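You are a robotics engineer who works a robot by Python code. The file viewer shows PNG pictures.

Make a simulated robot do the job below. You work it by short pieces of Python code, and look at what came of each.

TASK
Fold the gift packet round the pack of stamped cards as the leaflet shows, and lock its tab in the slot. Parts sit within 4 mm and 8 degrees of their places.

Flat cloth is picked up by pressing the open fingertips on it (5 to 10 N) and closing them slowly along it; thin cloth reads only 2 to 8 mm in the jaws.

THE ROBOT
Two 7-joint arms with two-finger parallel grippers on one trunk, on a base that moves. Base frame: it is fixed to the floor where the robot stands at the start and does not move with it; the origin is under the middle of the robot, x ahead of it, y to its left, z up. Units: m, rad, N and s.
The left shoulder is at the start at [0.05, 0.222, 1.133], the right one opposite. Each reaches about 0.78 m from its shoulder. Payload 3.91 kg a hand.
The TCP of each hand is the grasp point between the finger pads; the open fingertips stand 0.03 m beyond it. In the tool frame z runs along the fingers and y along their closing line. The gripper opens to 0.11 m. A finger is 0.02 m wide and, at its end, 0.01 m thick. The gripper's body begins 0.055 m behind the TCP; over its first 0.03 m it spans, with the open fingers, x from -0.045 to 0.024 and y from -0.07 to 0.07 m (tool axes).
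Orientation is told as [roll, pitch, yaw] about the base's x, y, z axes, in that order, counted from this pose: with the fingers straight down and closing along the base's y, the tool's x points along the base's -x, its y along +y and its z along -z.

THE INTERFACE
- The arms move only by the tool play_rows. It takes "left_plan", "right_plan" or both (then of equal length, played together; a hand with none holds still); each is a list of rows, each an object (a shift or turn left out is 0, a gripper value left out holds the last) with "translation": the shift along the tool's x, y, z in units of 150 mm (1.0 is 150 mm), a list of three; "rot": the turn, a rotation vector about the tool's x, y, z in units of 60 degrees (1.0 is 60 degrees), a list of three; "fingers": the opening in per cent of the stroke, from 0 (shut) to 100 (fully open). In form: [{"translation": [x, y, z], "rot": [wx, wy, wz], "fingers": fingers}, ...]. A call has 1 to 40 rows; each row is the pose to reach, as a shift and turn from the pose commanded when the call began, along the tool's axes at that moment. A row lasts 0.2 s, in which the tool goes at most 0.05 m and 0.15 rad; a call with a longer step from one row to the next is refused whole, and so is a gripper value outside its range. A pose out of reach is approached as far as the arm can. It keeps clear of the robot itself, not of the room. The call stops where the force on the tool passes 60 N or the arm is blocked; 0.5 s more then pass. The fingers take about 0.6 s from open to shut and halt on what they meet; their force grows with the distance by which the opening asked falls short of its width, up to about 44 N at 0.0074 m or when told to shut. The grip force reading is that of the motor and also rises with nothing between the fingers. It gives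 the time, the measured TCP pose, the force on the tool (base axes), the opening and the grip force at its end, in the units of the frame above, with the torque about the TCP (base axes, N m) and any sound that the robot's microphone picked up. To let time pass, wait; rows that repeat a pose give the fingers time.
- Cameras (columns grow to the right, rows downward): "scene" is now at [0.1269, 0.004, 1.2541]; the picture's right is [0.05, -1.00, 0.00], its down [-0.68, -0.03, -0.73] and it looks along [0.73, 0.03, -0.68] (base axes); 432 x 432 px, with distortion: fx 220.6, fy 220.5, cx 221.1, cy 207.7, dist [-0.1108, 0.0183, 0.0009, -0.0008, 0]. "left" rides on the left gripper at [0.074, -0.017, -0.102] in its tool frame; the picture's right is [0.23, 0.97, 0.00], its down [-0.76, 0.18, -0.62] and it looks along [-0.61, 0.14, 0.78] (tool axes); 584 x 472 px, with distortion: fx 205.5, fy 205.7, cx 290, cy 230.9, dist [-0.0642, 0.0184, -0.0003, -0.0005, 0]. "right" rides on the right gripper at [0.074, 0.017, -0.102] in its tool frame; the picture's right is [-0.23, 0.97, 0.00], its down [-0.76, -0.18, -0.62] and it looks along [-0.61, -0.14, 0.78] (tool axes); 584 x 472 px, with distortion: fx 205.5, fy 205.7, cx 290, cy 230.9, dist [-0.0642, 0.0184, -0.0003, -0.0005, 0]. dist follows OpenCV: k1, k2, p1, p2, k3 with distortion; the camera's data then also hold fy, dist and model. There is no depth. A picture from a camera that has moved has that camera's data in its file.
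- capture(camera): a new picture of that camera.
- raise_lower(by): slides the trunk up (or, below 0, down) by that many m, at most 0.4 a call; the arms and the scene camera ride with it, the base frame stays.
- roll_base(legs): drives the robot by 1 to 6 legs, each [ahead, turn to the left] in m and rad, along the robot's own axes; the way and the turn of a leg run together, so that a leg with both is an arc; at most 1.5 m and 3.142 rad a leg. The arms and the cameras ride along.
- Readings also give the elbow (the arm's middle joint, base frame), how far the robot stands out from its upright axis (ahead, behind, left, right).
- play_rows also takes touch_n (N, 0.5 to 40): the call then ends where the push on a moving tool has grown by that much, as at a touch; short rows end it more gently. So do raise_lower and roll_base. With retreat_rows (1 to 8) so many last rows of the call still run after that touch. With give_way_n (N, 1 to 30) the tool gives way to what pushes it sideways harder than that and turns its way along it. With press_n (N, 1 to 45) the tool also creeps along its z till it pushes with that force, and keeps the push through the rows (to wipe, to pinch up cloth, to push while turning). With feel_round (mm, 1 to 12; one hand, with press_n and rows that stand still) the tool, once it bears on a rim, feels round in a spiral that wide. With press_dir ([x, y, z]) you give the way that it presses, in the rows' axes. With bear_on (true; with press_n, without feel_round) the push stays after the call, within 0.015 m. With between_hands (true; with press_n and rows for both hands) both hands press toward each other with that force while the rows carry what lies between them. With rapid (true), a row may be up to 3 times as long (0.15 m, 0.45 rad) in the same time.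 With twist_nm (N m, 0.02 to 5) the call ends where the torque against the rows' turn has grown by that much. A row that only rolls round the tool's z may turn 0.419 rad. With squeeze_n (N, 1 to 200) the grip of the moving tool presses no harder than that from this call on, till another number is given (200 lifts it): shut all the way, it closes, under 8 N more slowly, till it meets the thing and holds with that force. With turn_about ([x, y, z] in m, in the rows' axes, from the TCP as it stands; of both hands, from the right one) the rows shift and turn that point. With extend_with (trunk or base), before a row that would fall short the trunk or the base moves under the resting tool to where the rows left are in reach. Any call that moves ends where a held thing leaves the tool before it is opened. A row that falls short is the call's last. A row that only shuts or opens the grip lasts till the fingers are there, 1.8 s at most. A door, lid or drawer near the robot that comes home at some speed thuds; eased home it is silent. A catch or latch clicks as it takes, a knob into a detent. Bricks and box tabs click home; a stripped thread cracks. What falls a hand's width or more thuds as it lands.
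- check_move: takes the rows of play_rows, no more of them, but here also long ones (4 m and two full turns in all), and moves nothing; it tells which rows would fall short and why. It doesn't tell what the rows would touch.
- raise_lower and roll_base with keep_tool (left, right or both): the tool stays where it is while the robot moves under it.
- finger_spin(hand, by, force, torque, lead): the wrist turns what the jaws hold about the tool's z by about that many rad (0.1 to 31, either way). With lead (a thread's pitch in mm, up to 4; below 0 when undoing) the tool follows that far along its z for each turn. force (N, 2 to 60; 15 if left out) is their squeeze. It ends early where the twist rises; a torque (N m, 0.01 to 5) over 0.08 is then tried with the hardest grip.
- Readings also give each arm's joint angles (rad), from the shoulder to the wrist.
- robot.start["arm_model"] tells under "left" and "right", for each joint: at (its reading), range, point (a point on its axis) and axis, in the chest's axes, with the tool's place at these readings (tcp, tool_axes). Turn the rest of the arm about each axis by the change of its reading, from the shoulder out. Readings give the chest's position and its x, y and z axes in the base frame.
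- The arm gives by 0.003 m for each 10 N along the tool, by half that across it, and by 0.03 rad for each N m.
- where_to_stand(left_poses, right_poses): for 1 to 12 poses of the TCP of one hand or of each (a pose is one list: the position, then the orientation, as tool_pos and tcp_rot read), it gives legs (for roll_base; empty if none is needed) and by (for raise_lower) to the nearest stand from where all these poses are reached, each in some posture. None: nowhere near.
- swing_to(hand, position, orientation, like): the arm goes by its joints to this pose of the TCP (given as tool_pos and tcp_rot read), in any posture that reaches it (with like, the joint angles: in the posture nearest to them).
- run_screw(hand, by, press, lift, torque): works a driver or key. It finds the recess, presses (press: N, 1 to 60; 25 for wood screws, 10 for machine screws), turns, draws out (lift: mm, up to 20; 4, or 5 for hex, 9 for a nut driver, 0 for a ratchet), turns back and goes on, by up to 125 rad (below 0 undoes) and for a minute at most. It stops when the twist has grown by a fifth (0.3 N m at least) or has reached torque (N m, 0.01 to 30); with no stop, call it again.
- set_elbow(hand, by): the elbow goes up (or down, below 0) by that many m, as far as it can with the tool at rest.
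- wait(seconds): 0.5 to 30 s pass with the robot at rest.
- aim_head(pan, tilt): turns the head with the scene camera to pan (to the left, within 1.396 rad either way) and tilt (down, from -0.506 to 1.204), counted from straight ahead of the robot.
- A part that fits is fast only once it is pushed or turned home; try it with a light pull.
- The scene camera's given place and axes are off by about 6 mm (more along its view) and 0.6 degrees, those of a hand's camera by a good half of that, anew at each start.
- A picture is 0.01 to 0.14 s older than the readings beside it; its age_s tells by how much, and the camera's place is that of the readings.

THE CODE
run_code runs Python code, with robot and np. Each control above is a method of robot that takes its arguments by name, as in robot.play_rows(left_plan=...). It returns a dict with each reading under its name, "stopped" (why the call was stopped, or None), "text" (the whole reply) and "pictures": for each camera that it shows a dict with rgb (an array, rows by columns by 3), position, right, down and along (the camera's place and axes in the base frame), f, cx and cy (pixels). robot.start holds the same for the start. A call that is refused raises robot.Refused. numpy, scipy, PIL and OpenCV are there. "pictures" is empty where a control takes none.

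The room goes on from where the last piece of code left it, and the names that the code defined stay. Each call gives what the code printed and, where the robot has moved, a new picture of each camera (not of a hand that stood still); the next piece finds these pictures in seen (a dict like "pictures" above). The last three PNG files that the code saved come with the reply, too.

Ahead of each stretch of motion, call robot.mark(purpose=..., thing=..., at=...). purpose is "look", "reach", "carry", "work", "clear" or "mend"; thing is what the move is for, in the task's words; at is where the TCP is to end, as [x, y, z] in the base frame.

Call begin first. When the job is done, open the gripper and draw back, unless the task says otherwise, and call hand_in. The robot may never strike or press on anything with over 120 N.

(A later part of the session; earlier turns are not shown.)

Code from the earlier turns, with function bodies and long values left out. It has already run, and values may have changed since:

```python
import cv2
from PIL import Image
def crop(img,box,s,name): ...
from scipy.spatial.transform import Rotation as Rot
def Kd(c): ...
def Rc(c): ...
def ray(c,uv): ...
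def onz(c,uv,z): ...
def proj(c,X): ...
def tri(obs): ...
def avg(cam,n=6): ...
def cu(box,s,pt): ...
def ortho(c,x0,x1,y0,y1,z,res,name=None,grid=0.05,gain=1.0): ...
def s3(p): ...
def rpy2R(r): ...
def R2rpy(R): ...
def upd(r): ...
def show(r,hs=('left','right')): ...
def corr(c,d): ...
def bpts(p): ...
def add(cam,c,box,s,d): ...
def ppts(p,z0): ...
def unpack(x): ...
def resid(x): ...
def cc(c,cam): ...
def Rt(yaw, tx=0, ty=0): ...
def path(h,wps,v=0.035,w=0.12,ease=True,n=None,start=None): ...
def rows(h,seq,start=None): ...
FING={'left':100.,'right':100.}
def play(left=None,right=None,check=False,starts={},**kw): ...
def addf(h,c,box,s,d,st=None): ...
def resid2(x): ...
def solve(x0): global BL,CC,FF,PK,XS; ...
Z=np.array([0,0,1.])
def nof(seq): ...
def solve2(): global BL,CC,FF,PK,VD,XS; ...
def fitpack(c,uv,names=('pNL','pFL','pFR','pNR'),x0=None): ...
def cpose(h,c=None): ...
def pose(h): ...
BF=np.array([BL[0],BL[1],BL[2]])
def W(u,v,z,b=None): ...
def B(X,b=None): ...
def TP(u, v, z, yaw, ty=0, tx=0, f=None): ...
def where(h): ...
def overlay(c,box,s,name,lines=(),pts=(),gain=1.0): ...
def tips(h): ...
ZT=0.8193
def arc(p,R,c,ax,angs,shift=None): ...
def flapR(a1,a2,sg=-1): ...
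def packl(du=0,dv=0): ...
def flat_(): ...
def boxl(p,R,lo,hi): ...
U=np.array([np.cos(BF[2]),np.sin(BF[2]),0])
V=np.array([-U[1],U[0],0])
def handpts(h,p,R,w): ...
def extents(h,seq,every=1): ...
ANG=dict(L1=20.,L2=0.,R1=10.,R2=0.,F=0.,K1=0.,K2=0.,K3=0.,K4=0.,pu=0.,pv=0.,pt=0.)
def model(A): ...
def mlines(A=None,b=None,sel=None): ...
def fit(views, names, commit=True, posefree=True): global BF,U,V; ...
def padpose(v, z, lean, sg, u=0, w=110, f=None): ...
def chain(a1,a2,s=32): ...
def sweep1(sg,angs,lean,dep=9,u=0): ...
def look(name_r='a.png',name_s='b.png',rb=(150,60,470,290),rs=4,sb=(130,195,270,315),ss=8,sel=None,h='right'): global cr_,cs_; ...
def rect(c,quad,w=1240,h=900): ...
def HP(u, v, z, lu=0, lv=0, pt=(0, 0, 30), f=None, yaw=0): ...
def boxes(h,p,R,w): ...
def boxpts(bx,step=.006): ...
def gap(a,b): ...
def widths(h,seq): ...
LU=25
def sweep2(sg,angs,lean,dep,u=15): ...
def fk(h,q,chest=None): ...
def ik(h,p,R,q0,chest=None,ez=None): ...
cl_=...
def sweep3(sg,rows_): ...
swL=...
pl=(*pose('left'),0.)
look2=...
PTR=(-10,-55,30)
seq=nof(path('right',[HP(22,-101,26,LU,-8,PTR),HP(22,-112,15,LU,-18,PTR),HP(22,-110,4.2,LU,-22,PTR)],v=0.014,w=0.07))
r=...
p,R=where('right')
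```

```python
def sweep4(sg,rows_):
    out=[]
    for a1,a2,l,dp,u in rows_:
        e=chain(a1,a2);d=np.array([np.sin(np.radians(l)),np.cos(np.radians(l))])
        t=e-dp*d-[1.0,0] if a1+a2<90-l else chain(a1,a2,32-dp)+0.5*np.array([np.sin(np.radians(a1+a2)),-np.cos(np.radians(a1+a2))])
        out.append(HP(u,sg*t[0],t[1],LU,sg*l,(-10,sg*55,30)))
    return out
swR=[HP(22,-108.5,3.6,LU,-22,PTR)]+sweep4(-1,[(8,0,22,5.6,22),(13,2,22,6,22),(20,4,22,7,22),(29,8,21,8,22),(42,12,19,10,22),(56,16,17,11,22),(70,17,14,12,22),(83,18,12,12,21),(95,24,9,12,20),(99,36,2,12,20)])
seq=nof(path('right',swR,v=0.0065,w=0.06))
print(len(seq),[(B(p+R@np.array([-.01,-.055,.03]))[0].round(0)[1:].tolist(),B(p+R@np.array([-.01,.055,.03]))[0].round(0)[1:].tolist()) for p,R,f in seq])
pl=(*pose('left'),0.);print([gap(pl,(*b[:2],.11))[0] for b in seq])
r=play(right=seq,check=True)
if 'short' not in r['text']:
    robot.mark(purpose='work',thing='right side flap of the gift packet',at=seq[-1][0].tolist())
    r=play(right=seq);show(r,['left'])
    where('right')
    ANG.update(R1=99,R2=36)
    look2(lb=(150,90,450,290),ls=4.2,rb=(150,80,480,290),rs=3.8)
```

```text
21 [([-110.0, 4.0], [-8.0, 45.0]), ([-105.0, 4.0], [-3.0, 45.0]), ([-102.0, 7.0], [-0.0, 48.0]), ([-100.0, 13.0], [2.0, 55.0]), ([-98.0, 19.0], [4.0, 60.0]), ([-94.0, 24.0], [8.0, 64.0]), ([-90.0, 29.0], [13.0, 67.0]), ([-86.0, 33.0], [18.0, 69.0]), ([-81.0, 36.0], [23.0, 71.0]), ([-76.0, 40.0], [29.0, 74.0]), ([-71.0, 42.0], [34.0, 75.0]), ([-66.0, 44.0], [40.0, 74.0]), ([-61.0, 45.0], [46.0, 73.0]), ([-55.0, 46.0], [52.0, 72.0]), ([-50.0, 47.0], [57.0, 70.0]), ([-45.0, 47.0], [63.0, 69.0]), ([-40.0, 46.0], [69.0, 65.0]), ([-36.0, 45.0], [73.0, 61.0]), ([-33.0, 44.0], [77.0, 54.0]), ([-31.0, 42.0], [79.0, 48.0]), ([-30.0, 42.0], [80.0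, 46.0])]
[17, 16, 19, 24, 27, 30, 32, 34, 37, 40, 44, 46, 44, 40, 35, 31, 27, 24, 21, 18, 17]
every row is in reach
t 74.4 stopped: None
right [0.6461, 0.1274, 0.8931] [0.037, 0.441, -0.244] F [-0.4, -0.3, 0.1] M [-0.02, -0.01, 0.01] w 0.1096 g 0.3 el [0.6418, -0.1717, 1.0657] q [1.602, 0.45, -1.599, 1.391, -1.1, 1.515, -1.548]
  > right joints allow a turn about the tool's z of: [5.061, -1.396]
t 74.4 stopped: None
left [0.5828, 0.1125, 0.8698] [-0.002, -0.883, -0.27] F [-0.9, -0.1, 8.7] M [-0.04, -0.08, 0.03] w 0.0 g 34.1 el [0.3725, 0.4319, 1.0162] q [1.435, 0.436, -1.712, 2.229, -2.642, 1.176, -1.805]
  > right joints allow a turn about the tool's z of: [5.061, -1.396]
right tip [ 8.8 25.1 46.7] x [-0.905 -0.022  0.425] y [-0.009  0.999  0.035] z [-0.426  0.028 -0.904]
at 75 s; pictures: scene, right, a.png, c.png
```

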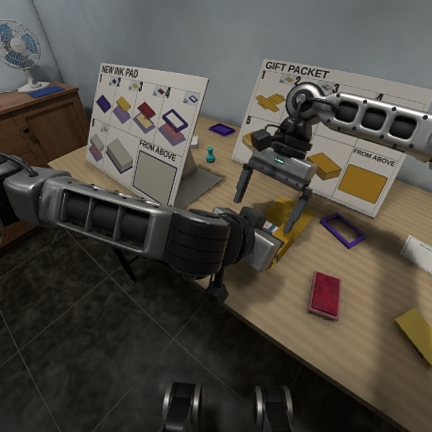

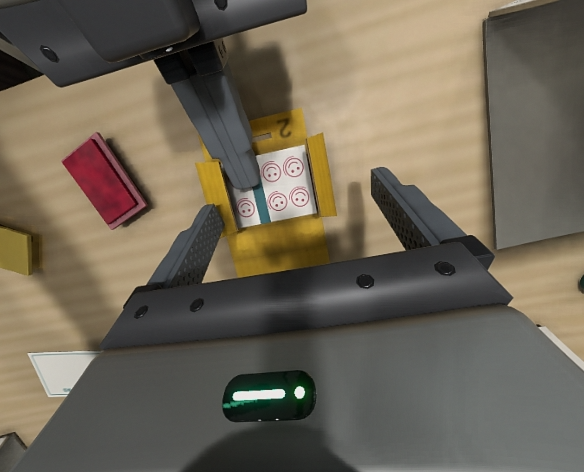

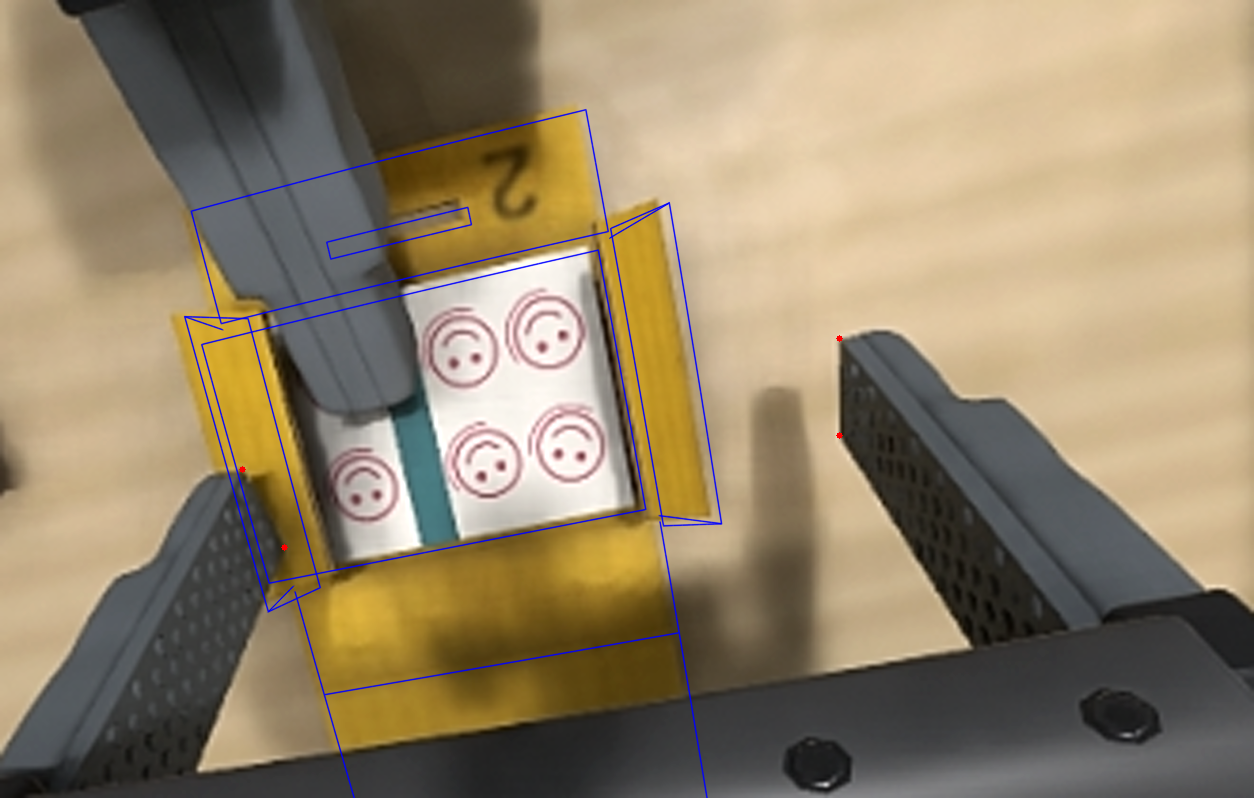

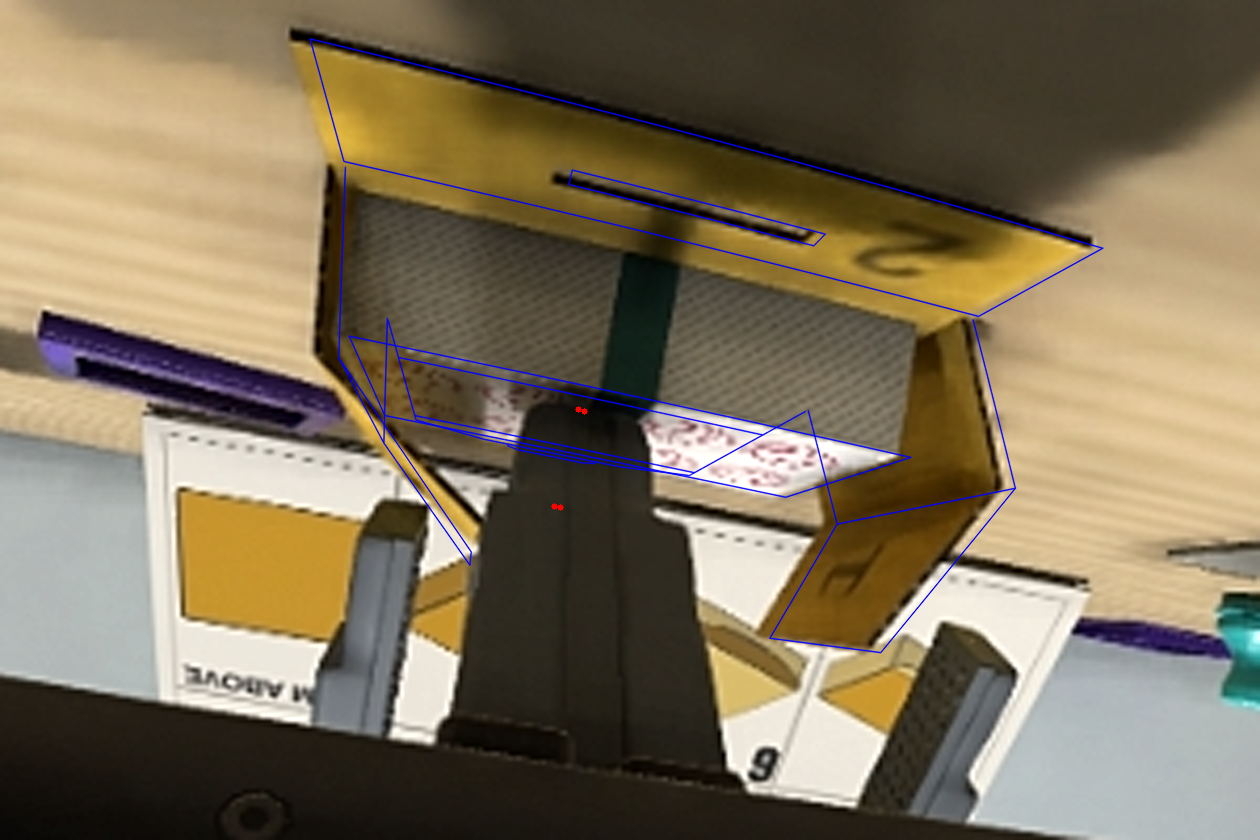

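```python
BF[:2]+=(-0.0018*V-0.0005*U)[:2]
p,R=where('right')
ws=np.linspace(110,61,8)[1:]
seq=[]
for i,w in enumerate(ws):
    k=(i+1)/len(ws)
    P_=HP(19,-28.5-2*k,42,LU,-2*(1-k),(-10,-w/2,30))
    seq.append((P_[0],P_[1],None if i==0 else ws[i-1]/1.1))
seq.append((P_[0],P_[1],ws[-1]/1.1))
r=play(right=seq);where('right')
ANG.update(L1=95,L2=42,R1=97,R2=42)
look2(lb=(150,90,450,290),ls=4.2,rb=(150,80,480,290),rs=3.8)
```

```text
right tip [ 9.3 26.9 46.7] x [-0.905 -0.022  0.425] y [-0.009  0.999  0.035] z [-0.426  0.028 -0.904]
t 78.2 stopped: None
right [0.6357, 0.1025, 0.8936] [-0.002, 0.432, -0.27] F [-0.3, -0.3, 0.1] M [-0.06, 0.03, 0.04] w 0.0623 g 0.1 el [0.6389, -0.1979, 1.069] q [1.609, 0.529, -1.604, 1.501, -1.105, 1.525, -1.497]
  > right joints allow a turn about the tool's z of: [4.887, -1.571]
right tip [ 8.4  0.1 47.9] x [-0.908  0.004  0.42 ] y [ 0.005  1.    -0.   ] z [-0.42   0.002 -0.908]
at 78 s; pictures: scene, right, a.png, c.png
```

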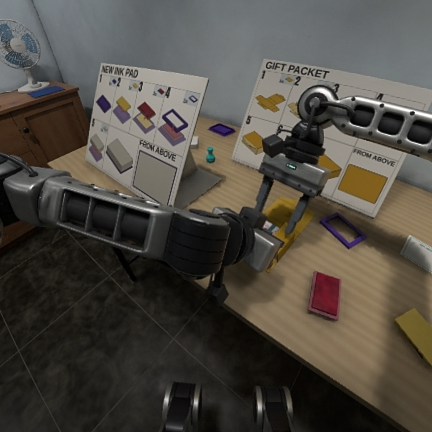

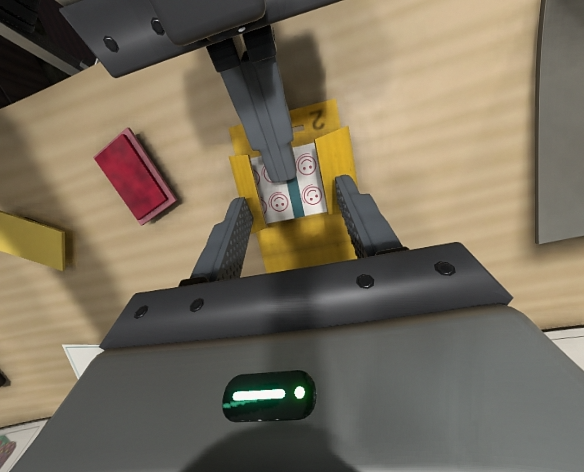

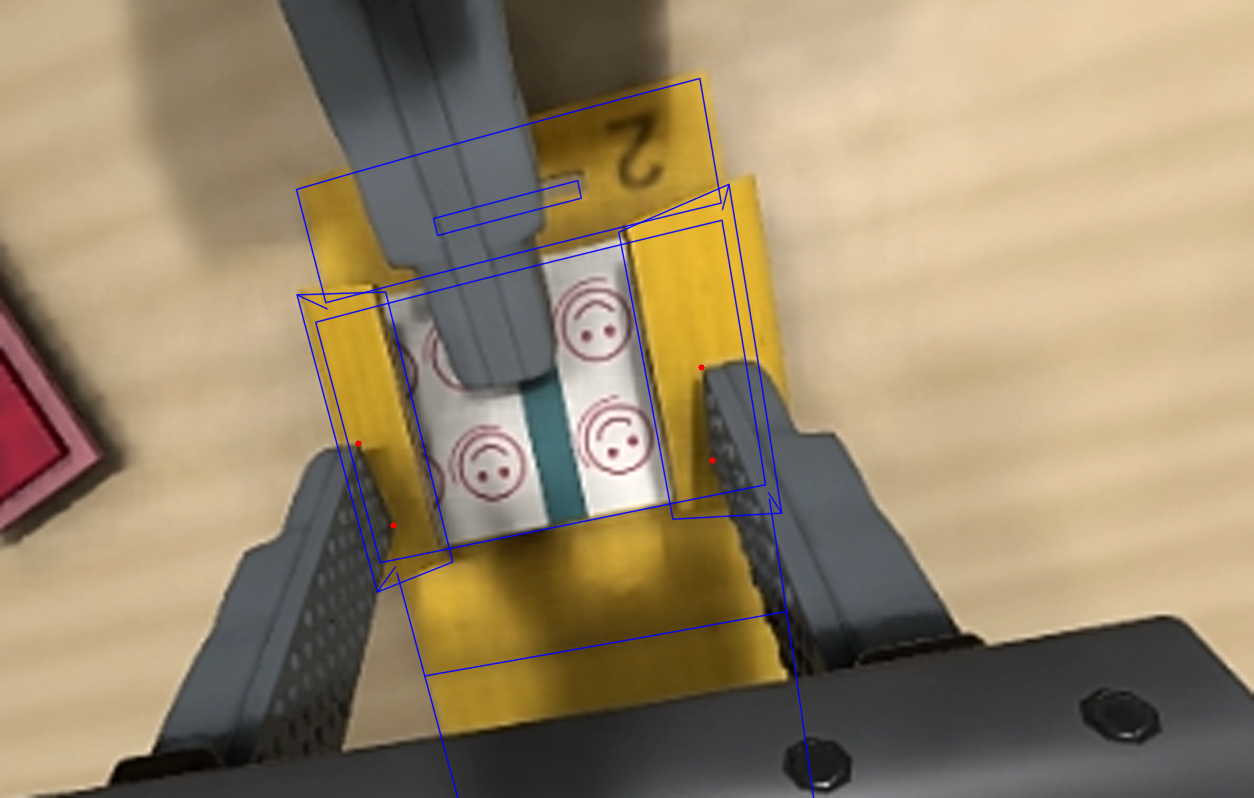

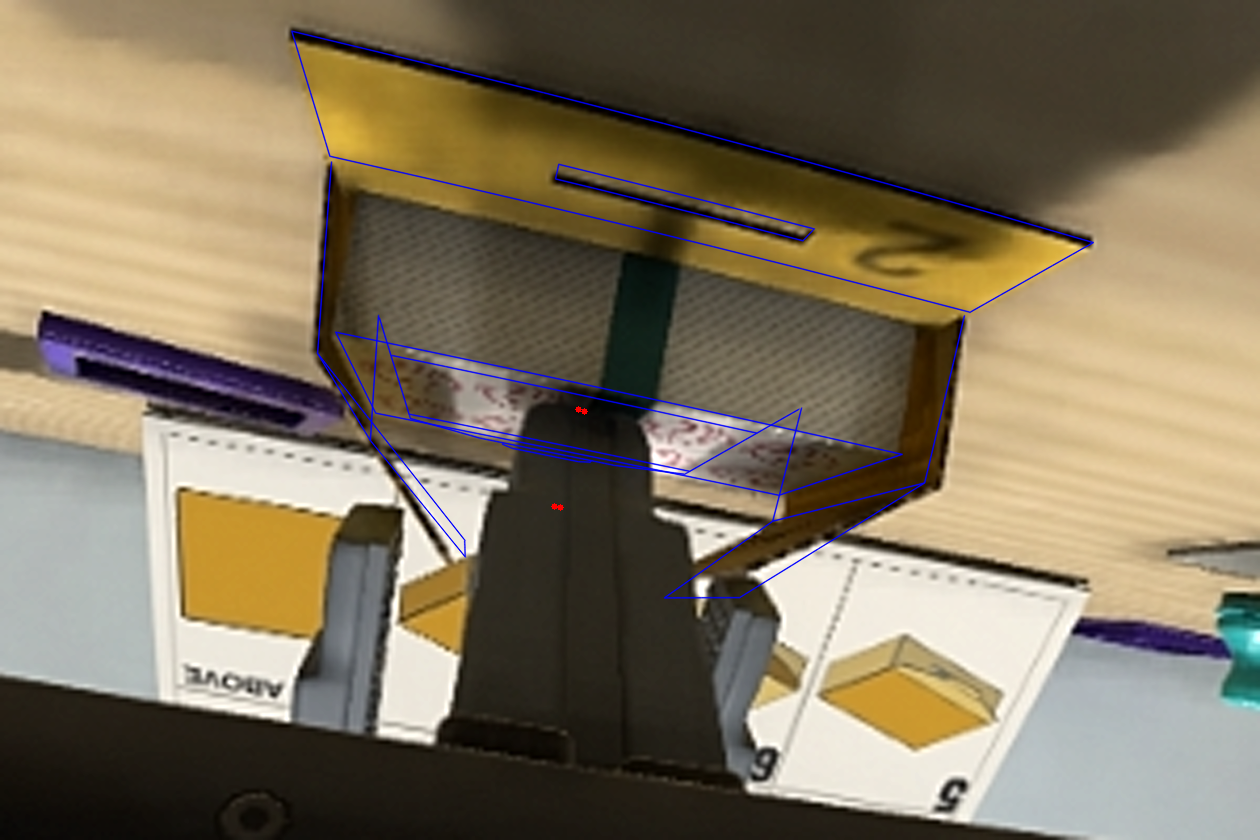

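```python
def HPw(u,z,w,v0=-1,f=None): return HP(u,v0,z,LU,0,(-10,0,30),f=f)
seq=nof(path('right',[HPw(4,42.3,62,0)],v=0.006,ease=False))
pl=(*pose('left'),0.);print([gap(pl,(*b[:2],.062)) for b in seq])
robot.mark(purpose='work',thing='side flaps of the gift packet',at=HPw(4,26,48)[0].tolist())
r=play(right=seq)
PL=(10,0,30)
seqL=path('left',[HP(-22,-7,27,-50,0,PL,f=0),HP(-50,-3,27,-50,0,PL,f=0),HP(-60,0,16,-50,0,PL,f=60),HP(-57,0,6,-50,0,PL,f=98)],v=0.011)
print([round(s[2]) for s in seqL],len(seqL))
p,R=pose('right')
seqR=[(p,R,None)]*3+[HPw(4,39,0,-.3),HPw(4,35.5,0,-.6,f=51.5),HPw(4,32,0,-1,f=47.5),HPw(4,29.5,0,-1,f=44),HPw(4,28,0,-1)]
extents('left',seqL)
print([gap(a,b) for a,b in zip(widths('left',seqL),widths('right',seqR+[seqR[-1]]*5))])
play(left=seqL,right=seqR,check=True);
```

```text
[(16, 2), (13, 2), (9, 2)]
t 79.8 stopped: None
right [0.6262, 0.1059, 0.8926] [0.004, 0.44, -0.263] F [0.4, -0.7, 0.7] M [-0.01, -0.01, -0.01] w 0.0623 g 0.1 el [0.6419, -0.1976, 1.0665] q [1.604, 0.527, -1.6, 1.534, -1.105, 1.508, -1.471]
  > right joints allow a turn about the tool's z of: [4.887, -1.571]
[0, 0, 0, 0, 20, 59, 85, 98] 8
0 fing u-84..-6 v-24..12 z26 | body u-133..-48 v-78..66 z68 | cam u-187..-158 v-40..-9 z47 | wrist u-232..-90 v-61..49 z87
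1 fing u-91..-13 v-25..11 z27 | body u-139..-55 v-79..65 z69 | cam u-193..-164 v-41..-10 z49 | wrist u-237..-96 v-62..48 z89
2 fing u-101..-23 v-24..12 z27 | body u-149..-65 v-78..66 z69 | cam u-204..-174 v-40..-9 z49 | wrist u-248..-106 v-61..49 z89
3 fing u-111..-33 v-22..14 z27 | body u-159..-75 v-76..68 z69 | cam u-214..-184 v-38..-7 z49 | wrist u-258..-116 v-59..51 z89
4 fing u-119..-41 v-31..27 z25 | body u-168..-83 v-74..70 z68 | cam u-222..-193 v-36..-5 z47 | wrist u-266..-125 v-57..53 z87
5 fing u-125..-47 v-50..50 z16 | body u-174..-89 v-72..72 z59 | cam u-228..-198 v-34..-3 z38 | wrist u-272..-131 v-55..55 z78
6 fing u-124..-46 v-65..65 z10 | body u-172..-88 v-72..72 z52 | cam u-227..-197 v-34..-3 z31 | wrist u-271..-129 v-55..55 z71
7 fing u-122..-44 v-72..72 z6 | body u-171..-86 v-72..72 z48 | cam u-225..-195 v-34..-3 z28 | wrist u-269..-128 v-55..55 z68
[(12, 2), (13, 2), (18, 2), (25, 2), (28, 2), (34, 2), (36, 2), (38, 2)]
every row is in reach
at 80 s; pictures: scene, right
```

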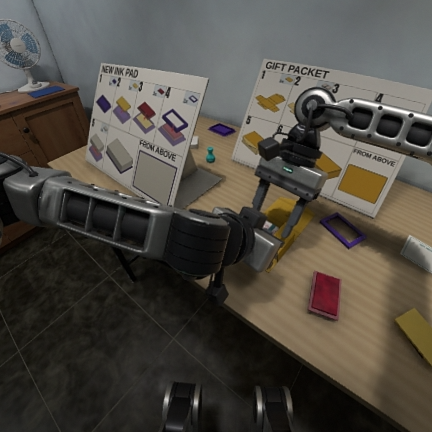

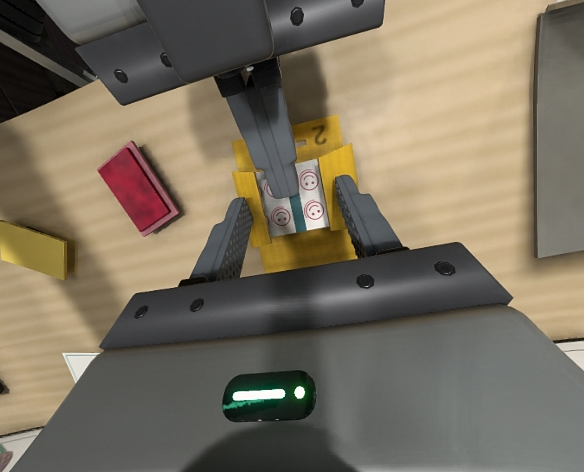

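```python
robot.mark(purpose='work',thing='side flaps of the gift packet',at=seqR[-1][0].tolist())
pL,RL=pose('left')
r=play(left=seqL,right=seqR+[(seqR[-1][0],seqR[-1][1],None)],starts={'left':(pL-0.001*Z,RL)})
FING['right']=44.;FING['left']=98.
where('left');where('right')
ANG.update(L1=93,L2=87,R1=96,R2=84)
look2(lb=(150,90,450,290),ls=4.2,rb=(150,80,480,290),rs=3.8)
```

```text
t 81.8 stopped: None
left [0.5443, 0.1288, 0.85] [-0.005, -0.861, -0.252] F [0.2, 0.0, 0.2] M [0.0, 0.03, 0.0] w 0.108 g 0.1 el [0.3509, 0.4498, 1.0077] q [1.386, 0.524, -1.765, 2.354, -2.731, 1.222, -1.759]
right [0.6232, 0.1032, 0.8782] [-0.003, 0.433, -0.268] F [-1.3, 0.9, 2.3] M [0.01, 0.01, 0.01] w 0.0489 g 0.1 el [0.6401, -0.199, 1.0606] q [1.583, 0.531, -1.613, 1.55, -1.127, 1.489, -1.466]
  > left joints allow a turn about the tool's z of: [2.094, -5.411]
  > right joints allow a turn about the tool's z of: [4.887, -1.571]
left tip [-50.5  -1.3  10.2] x [-0.652 -0.006 -0.758] y [-0.007  1.    -0.002] z [ 0.758  0.004 -0.652]
right tip [-4.2 -2.6 31.7] x [-0.907  0.002  0.42 ] y [ 0.001  1.    -0.003] z [-0.42  -0.003 -0.907]
at 82 s; pictures: scene, right, left, a.png, c.png
```

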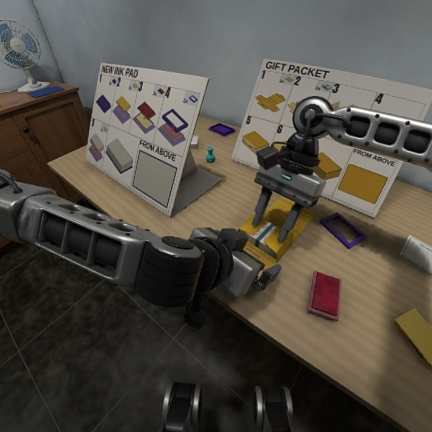

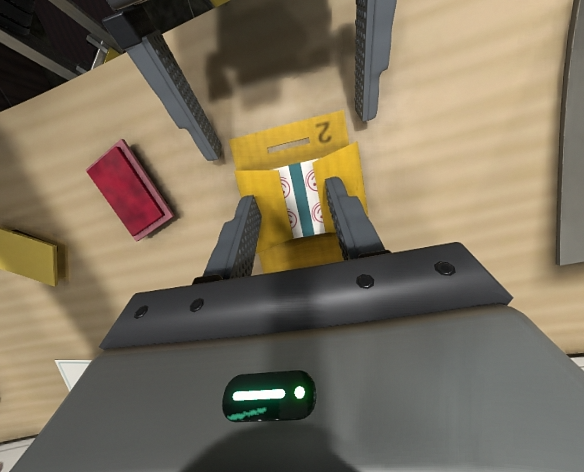

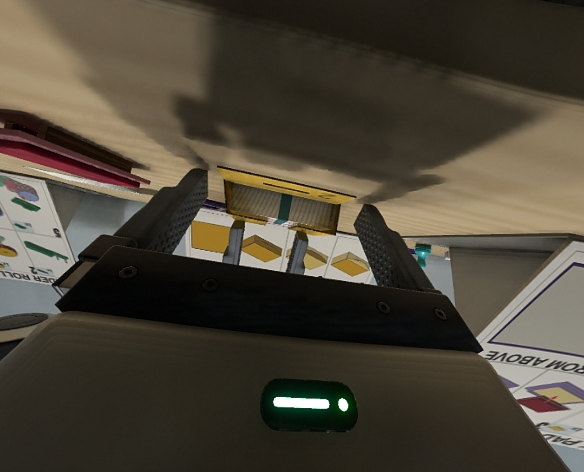

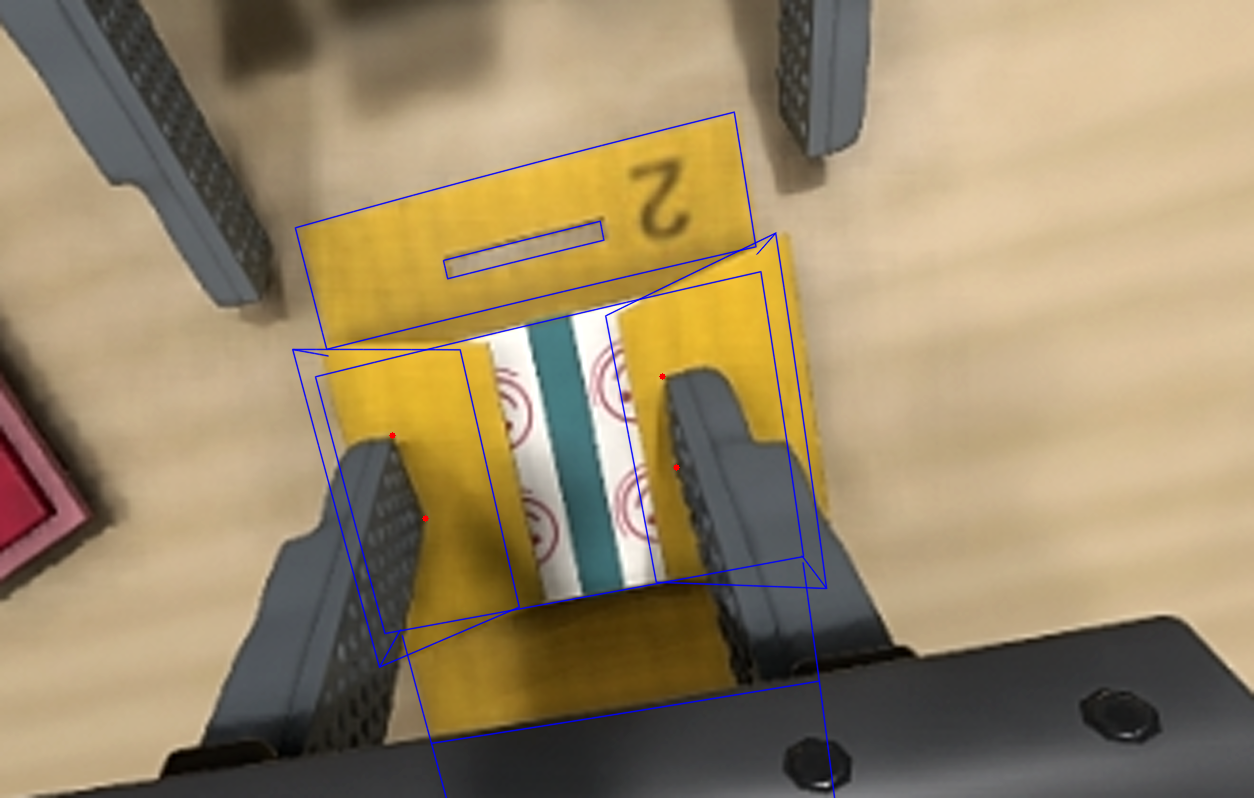

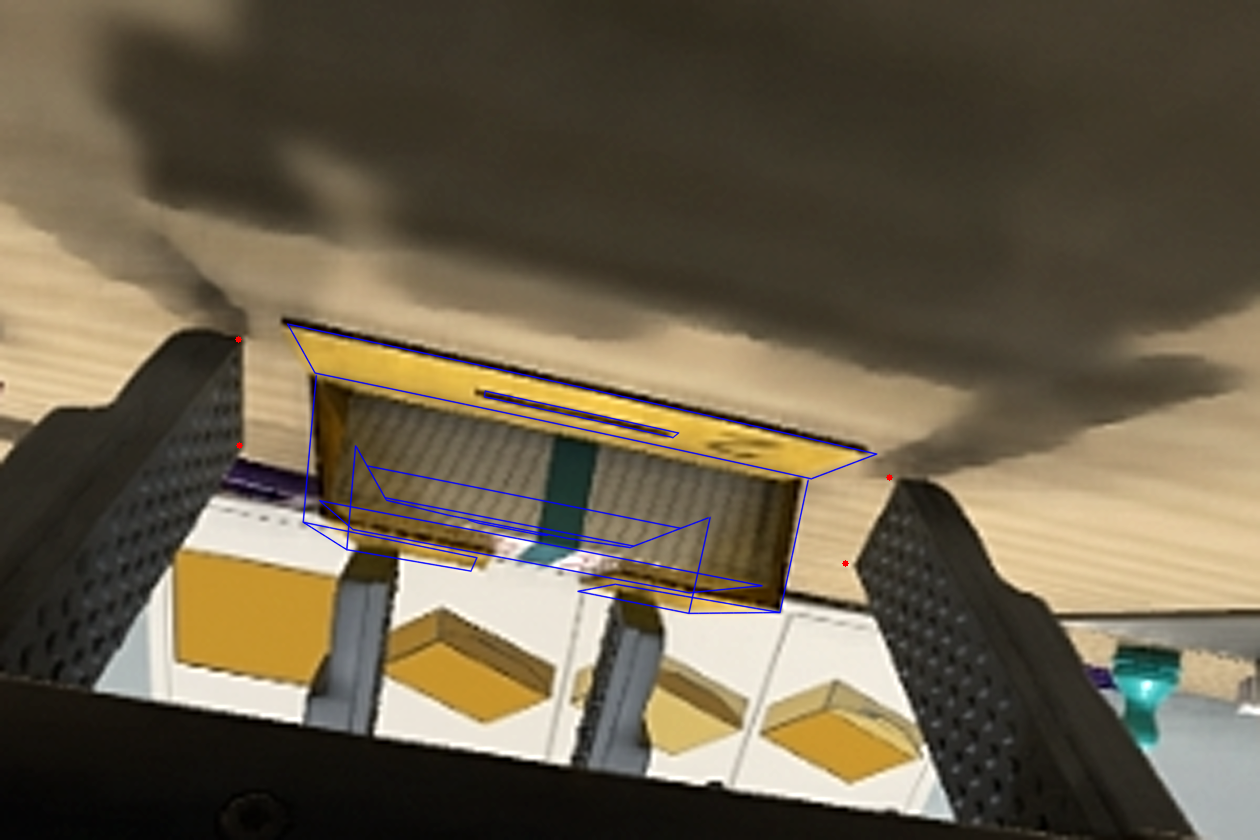

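```python
crop(cr_['rgb'],(215,100,385,260),7,'a.png')
im=cl_['rgb'][155:250,200:370][::-1,::-1]
Image.fromarray(np.clip(cv2.resize(im,None,fx=8,fy=8,interpolation=cv2.INTER_CUBIC)*1.8,0,255).astype(np.uint8)).save('c.png')
print(B(onz(cr_,[cu((150,80),3.8,p) for p in[(527,323),(570,315),(583,597),(624,588)]],ZT+.0226)).round(1))
print(B(onz(cr_,[cu((150,80),3.8,p) for p in[(296,228),(735,112)]],ZT+.0005)).round(1))
print(B(onz(cr_,[cu((150,80),3.8,p) for p in[(318,345),(489,342),(545,602),(787,235),(620,314),(668,580)]],ZT+.0275)).round(1))
```

```text
[[-27.8  -0.2  22.6]
 [-27.5   8.1  22.6]
 [ 27.3  -0.5  22.6]
 [ 27.    8.   22.6]]
[[-61.  -47.8   0.5]
 [-61.1  48.2   0.5]]
[[-32.5 -39.9  27.5]
 [-25.7  -7.4  27.5]
 [ 25.6  -7.7  27.5]
 [-32.2  48.5  27.5]
 [-25.2  17.3  27.5]
 [ 25.7  17.   27.5]]
at 82 s; pictures: a.png, c.png
```

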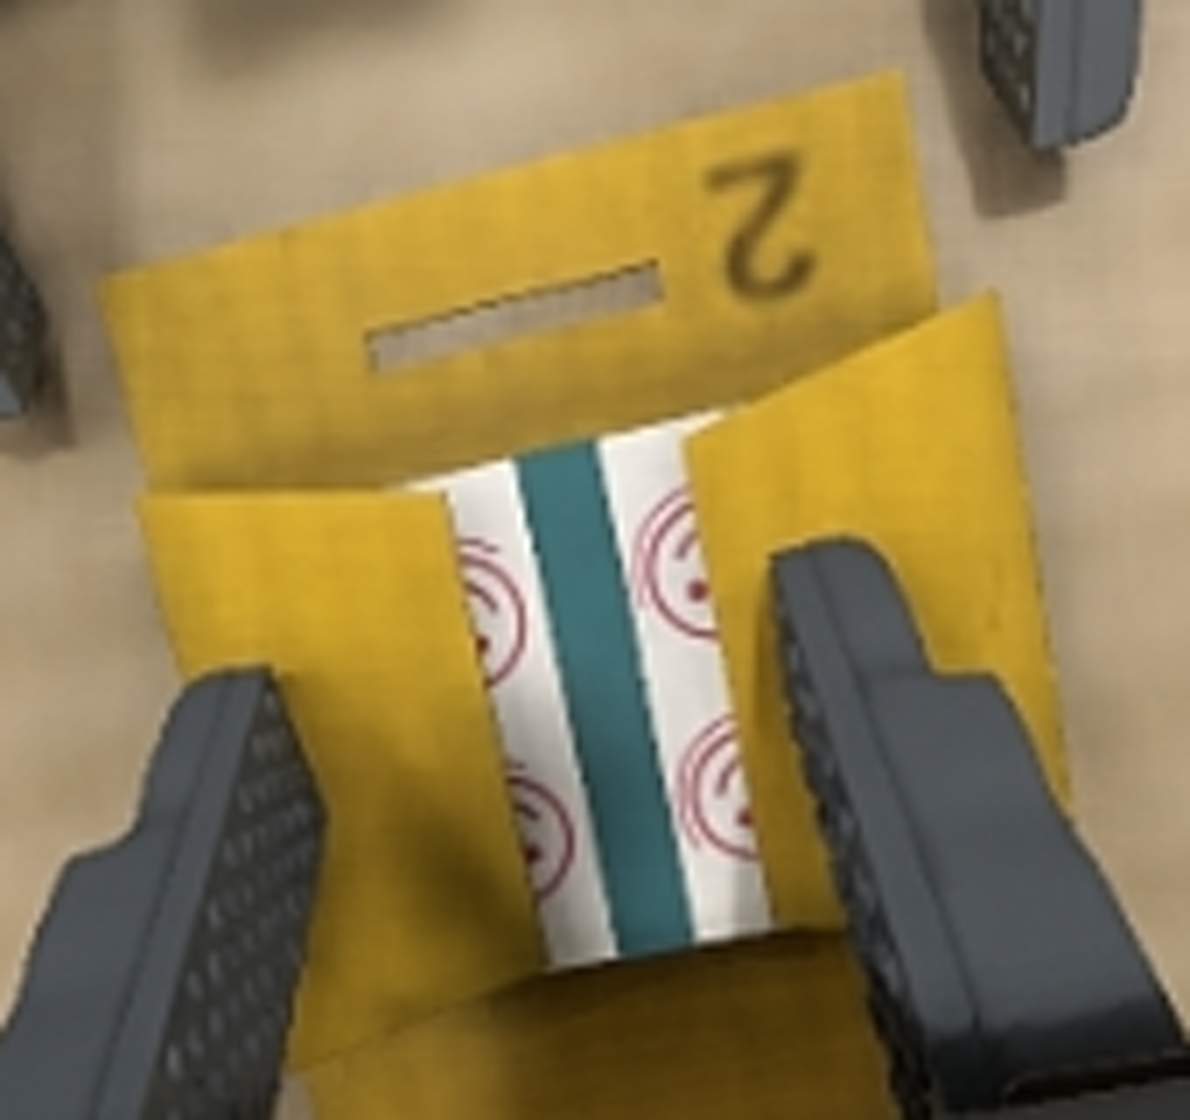

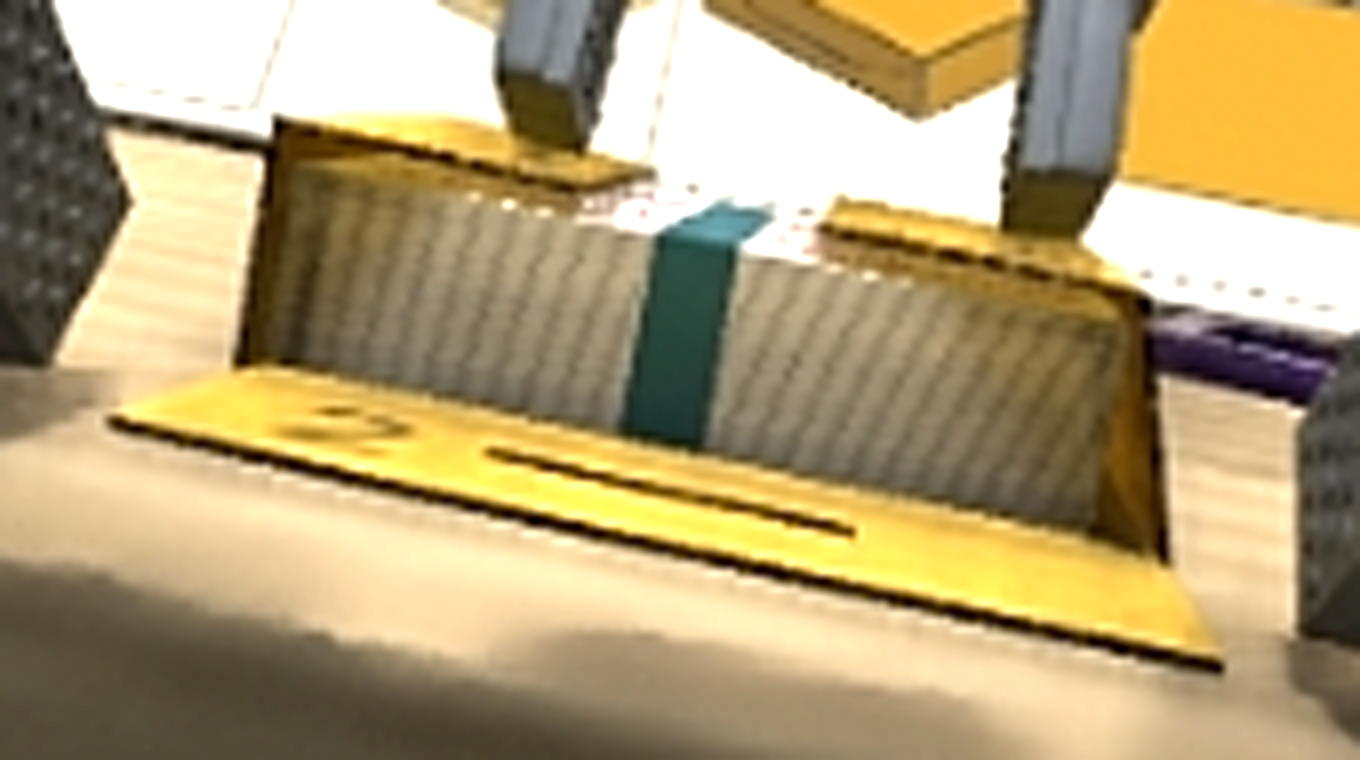

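```python
p,R=pose('left')
Rn=HP(0,0,0,-50)[1]
c0=p+R@np.array(PL)/1e3
robot.mark(purpose='reach',thing='front wall of the gift packet',at=(p-0.003*Z).tolist())
seq=[(c0-z*Z/1e3-Rn@np.array(PL)/1e3,Rn,None) for z in(1,2,2.7,3.4,4.1,4.8,5.5,6.2)]
r=play(left=seq,touch_n=4)
p,R=where('left');print(B(p+R@np.array(PL)/1e3))
if r['stopped']:
    q=p-0.0012*Z
    r=play(left=[(q,R,None),(q,R,None),(q,R,80.),(q,R,None),(q,R,None)],squeeze_n=10);FING['left']=80.
    p,R=where('left');print(B(p+R@np.array(PL)/1e3))
```

```text
t 84.1 stopped: stopped in row 8 (left hand): the force on the tool changed by as much as was asked; the commanded pose now lies on the row's line, as far along as the tool got
left [0.5439, 0.1295, 0.8472] [0.001, -0.871, -0.268] F [-0.2, 0.1, -0.3] M [-0.04, 0.0, 0.01] w 0.108 g 0.0 el [0.3495, 0.4502, 1.0032] q [1.375, 0.531, -1.777, 2.356, -2.761, 1.211, -1.763]
  > left joints allow a turn about the tool's z of: [1.92, -5.411]
  > stopped in row 8 (left hand): the force on the tool changed by as much as was asked; the commanded pose now lies on the row's line, as far along as the tool got
left tip [-51.    0.2   7.1] x [-0.644  0.001 -0.765] y [ 0.002  1.    -0.   ] z [ 0.765 -0.002 -0.644]
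[[-57.4831   0.2544  -0.542 ]]
t 86.1 stopped: None
left [0.5444, 0.129, 0.8471] [0.0, -0.875, -0.268] F [-0.8, -0.9, 3.6] M [0.03, -0.04, -0.02] w 0.0954 g 8.2 el [0.3461, 0.4505, 1.0004] q [1.372, 0.531, -1.777, 2.354, -2.77, 1.206, -1.761]
  > left joints allow a turn about the tool's z of: [1.92, -5.411]
left tip [-49.7  -0.1   7.6] x [-0.641  0.002 -0.768] y [ 0.004  1.    -0.   ] z [ 0.768 -0.003 -0.641]
[[-56.1351  -0.0847  -0.029 ]]
at 86 s; pictures: scene, left
```

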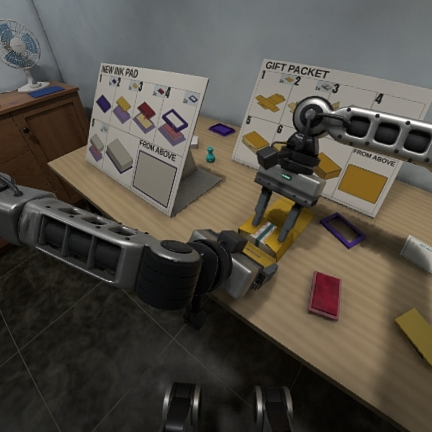

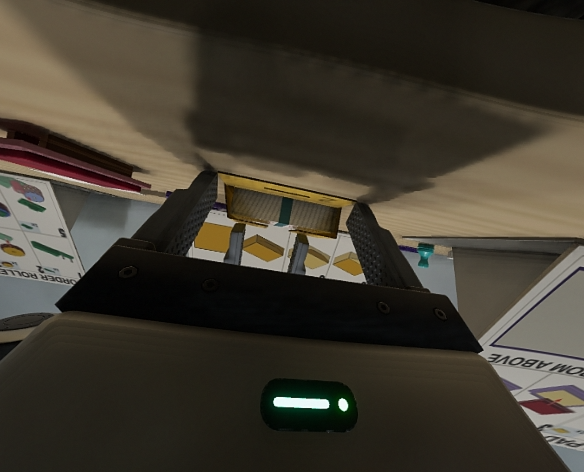

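```python
p,R=pose('right')
robot.mark(purpose='mend',thing='pack of stamped cards',at=(p-0.0043*V).tolist())
r=play(right=[(p-k*V/1e3,R,None) for k in(1,2.5,3.8,4.3)])
where('right')
def rimg(box=(215,100,385,260),s=7,name='a.png',sel=None):
    global cr_
    cr_=cc(avg('right',3),'right');overlay(cr_,box,s,name,mlines(sel=sel) if sel!=[] else [],gain=1.1)
def limg(box=(200,150,370,255),s=7.5,name='c.png',g=1.8):
    global cl_
    cl_=cc(avg('left',3),'left');im=cl_['rgb'][box[1]:box[3],box[0]:box[2]]
    Image.fromarray(np.clip(cv2.resize(im,None,fx=s,fy=s,interpolation=cv2.INTER_CUBIC)*g,0,255).astype(np.uint8)).save(name)
rimg(sel=[]);limg()
```

```text
t 87.0 stopped: None
right [0.6227, 0.1005, 0.8788] [-0.001, 0.433, -0.265] F [1.0, 0.4, 2.0] M [-0.03, 0.02, 0.02] w 0.0489 g 0.2 el [0.6442, -0.2044, 1.0623] q [1.583, 0.543, -1.611, 1.564, -1.127, 1.487, -1.464]
  > right joints allow a turn about the tool's z of: [4.887, -1.571]
right tip [-4.7 -5.  32.3] x [-0.907 -0.     0.421] y [-0.001  1.    -0.002] z [-0.421 -0.003 -0.907]
at 87 s; pictures: scene, right, a.png, c.png
```

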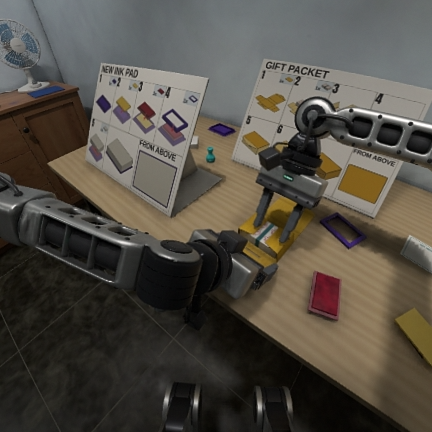

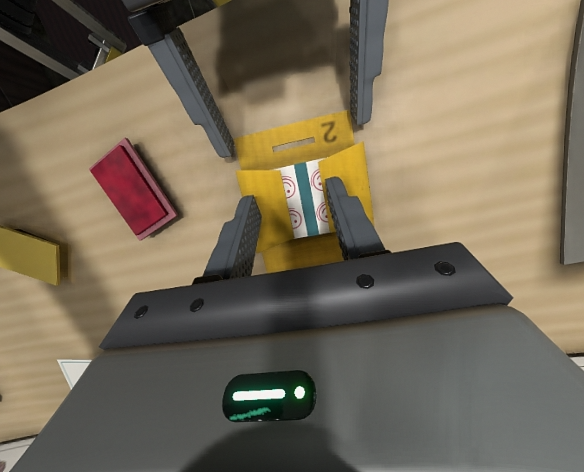

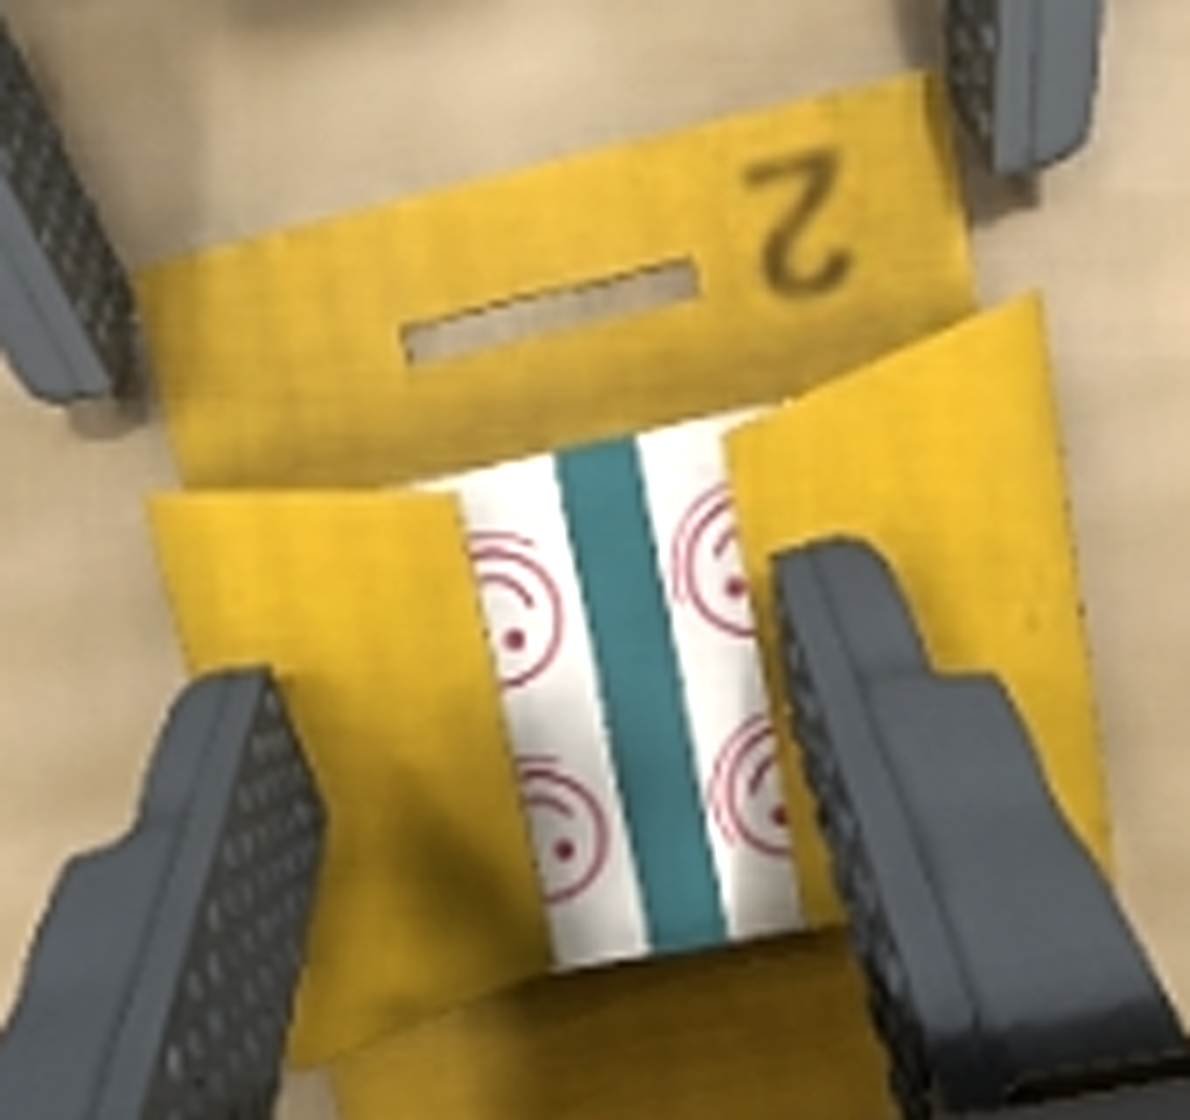

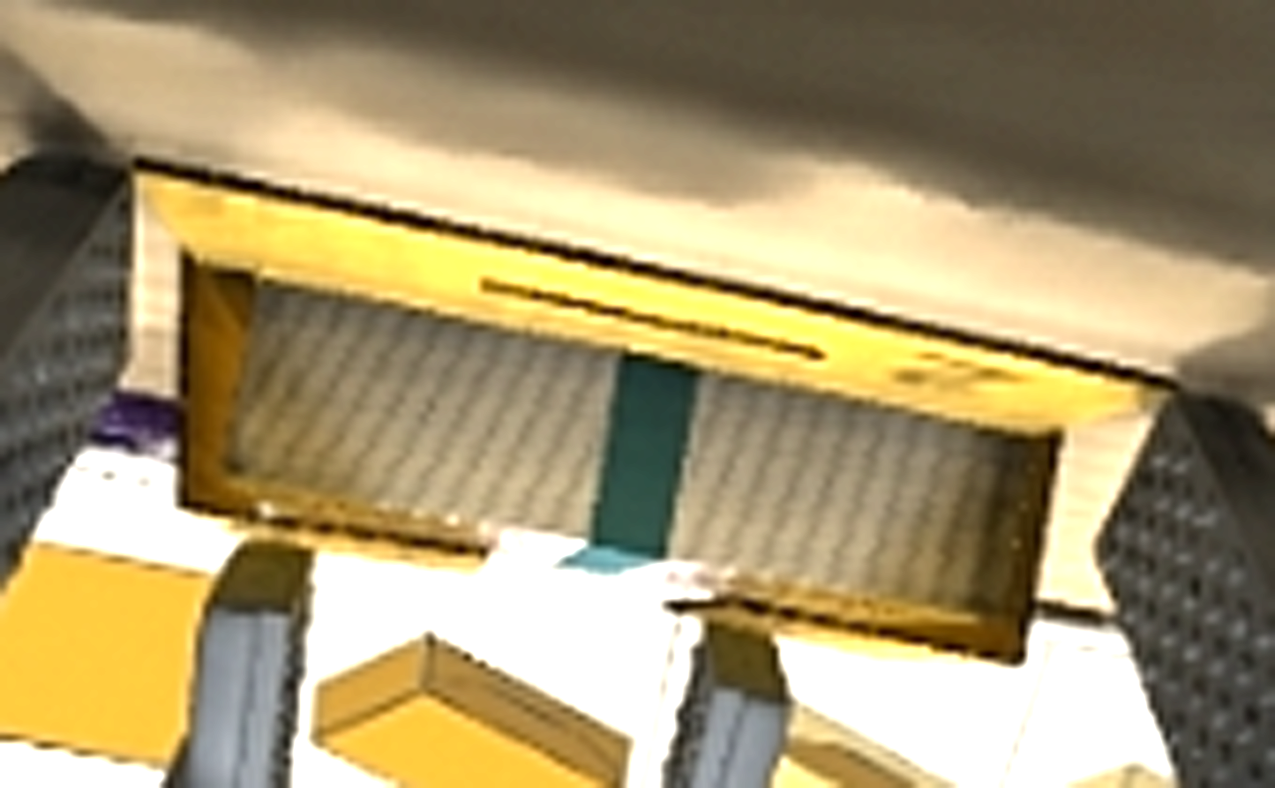

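```python
p,R=pose('right')
robot.mark(purpose='work',thing='front wall of the gift packet',at=HP(-33,0,22,-45,0,PL)[0].tolist())
r=play(right=[(p-z*Z/1e3,R,None) for z in(1,2,2,2)],press_n=6,press_dir=(R.T@-Z).tolist(),bear_on=True)
where('right')
pL,RL=pose('left')
c0=pL+RL@np.array(PL)/1e3
rr=22.2;cr=c0+rr*U/1e3+0.0005*Z
def fw(th,rad,dl):
    Rn=Rot.from_rotvec(V*np.radians(dl)).as_matrix()@RL
    a=np.radians(th);d=-np.cos(a)*U+np.sin(a)*Z;nrm=np.sin(a)*U+np.cos(a)*Z
    return (cr+rad*d/1e3-0.0005*nrm-Rn@np.array(PL)/1e3,Rn,None)
seq=[fw(t,rr,t*0.16) for t in(0,4,12,22,33,44,53,58)]
FWEND=seq[-1]
print([gap((*a[:2],.096),(*pose('right'),.049)) for a in(seq[-1],fw(92,21,15))])
r=play(left=seq,starts={'left':(pL-0.001*Z,RL)})
p,R=where('left');print(B(p+R@np.array(PL)/1e3))
ANG.update(F=58,L1=89,R1=101,L2=97,R2=86,pv=3.7)
rimg();limg()
```

```text
t 88.3 stopped: None
right [0.6232, 0.1, 0.8783] [-0.006, 0.431, -0.266] F [1.6, 1.5, 6.6] M [-0.14, -0.01, 0.07] w 0.0485 g 0.0 el [0.6414, -0.2047, 1.0592] q [1.581, 0.543, -1.613, 1.564, -1.129, 1.487, -1.464]
  > right joints allow a turn about the tool's z of: [4.887, -1.571]
right tip [-5.  -6.5 32.2] x [-0.908  0.003  0.419] y [ 0.     1.    -0.006] z [-0.419 -0.005 -0.908]
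[(19, 2), (8, 2)]
t 90.0 stopped: stopped in row 7 (left hand): the held thing left the tool; the commanded pose is now the measured one
left [0.5496, 0.1279, 0.8609] [0.003, -0.788, -0.274] F [0.3, 0.5, -0.6] M [0.02, 0.01, 0.0] w 0.0902 g 0.0 el [0.3603, 0.4439, 1.0218] q [1.45, 0.496, -1.728, 2.32, -2.557, 1.222, -1.813]
  > left joints allow a turn about the tool's z of: [2.269, -5.585]
  > stopped in row 7 (left hand): the held thing left the tool; the commanded pose is now the measured one
left tip [-45.6  -1.1  19.6] x [-0.706  0.007 -0.708] y [0.006 1.    0.004] z [ 0.708 -0.001 -0.706]
[[-52.6474  -1.0227  12.5026]]
at 90 s; pictures: scene, left, a.png, c.png
```

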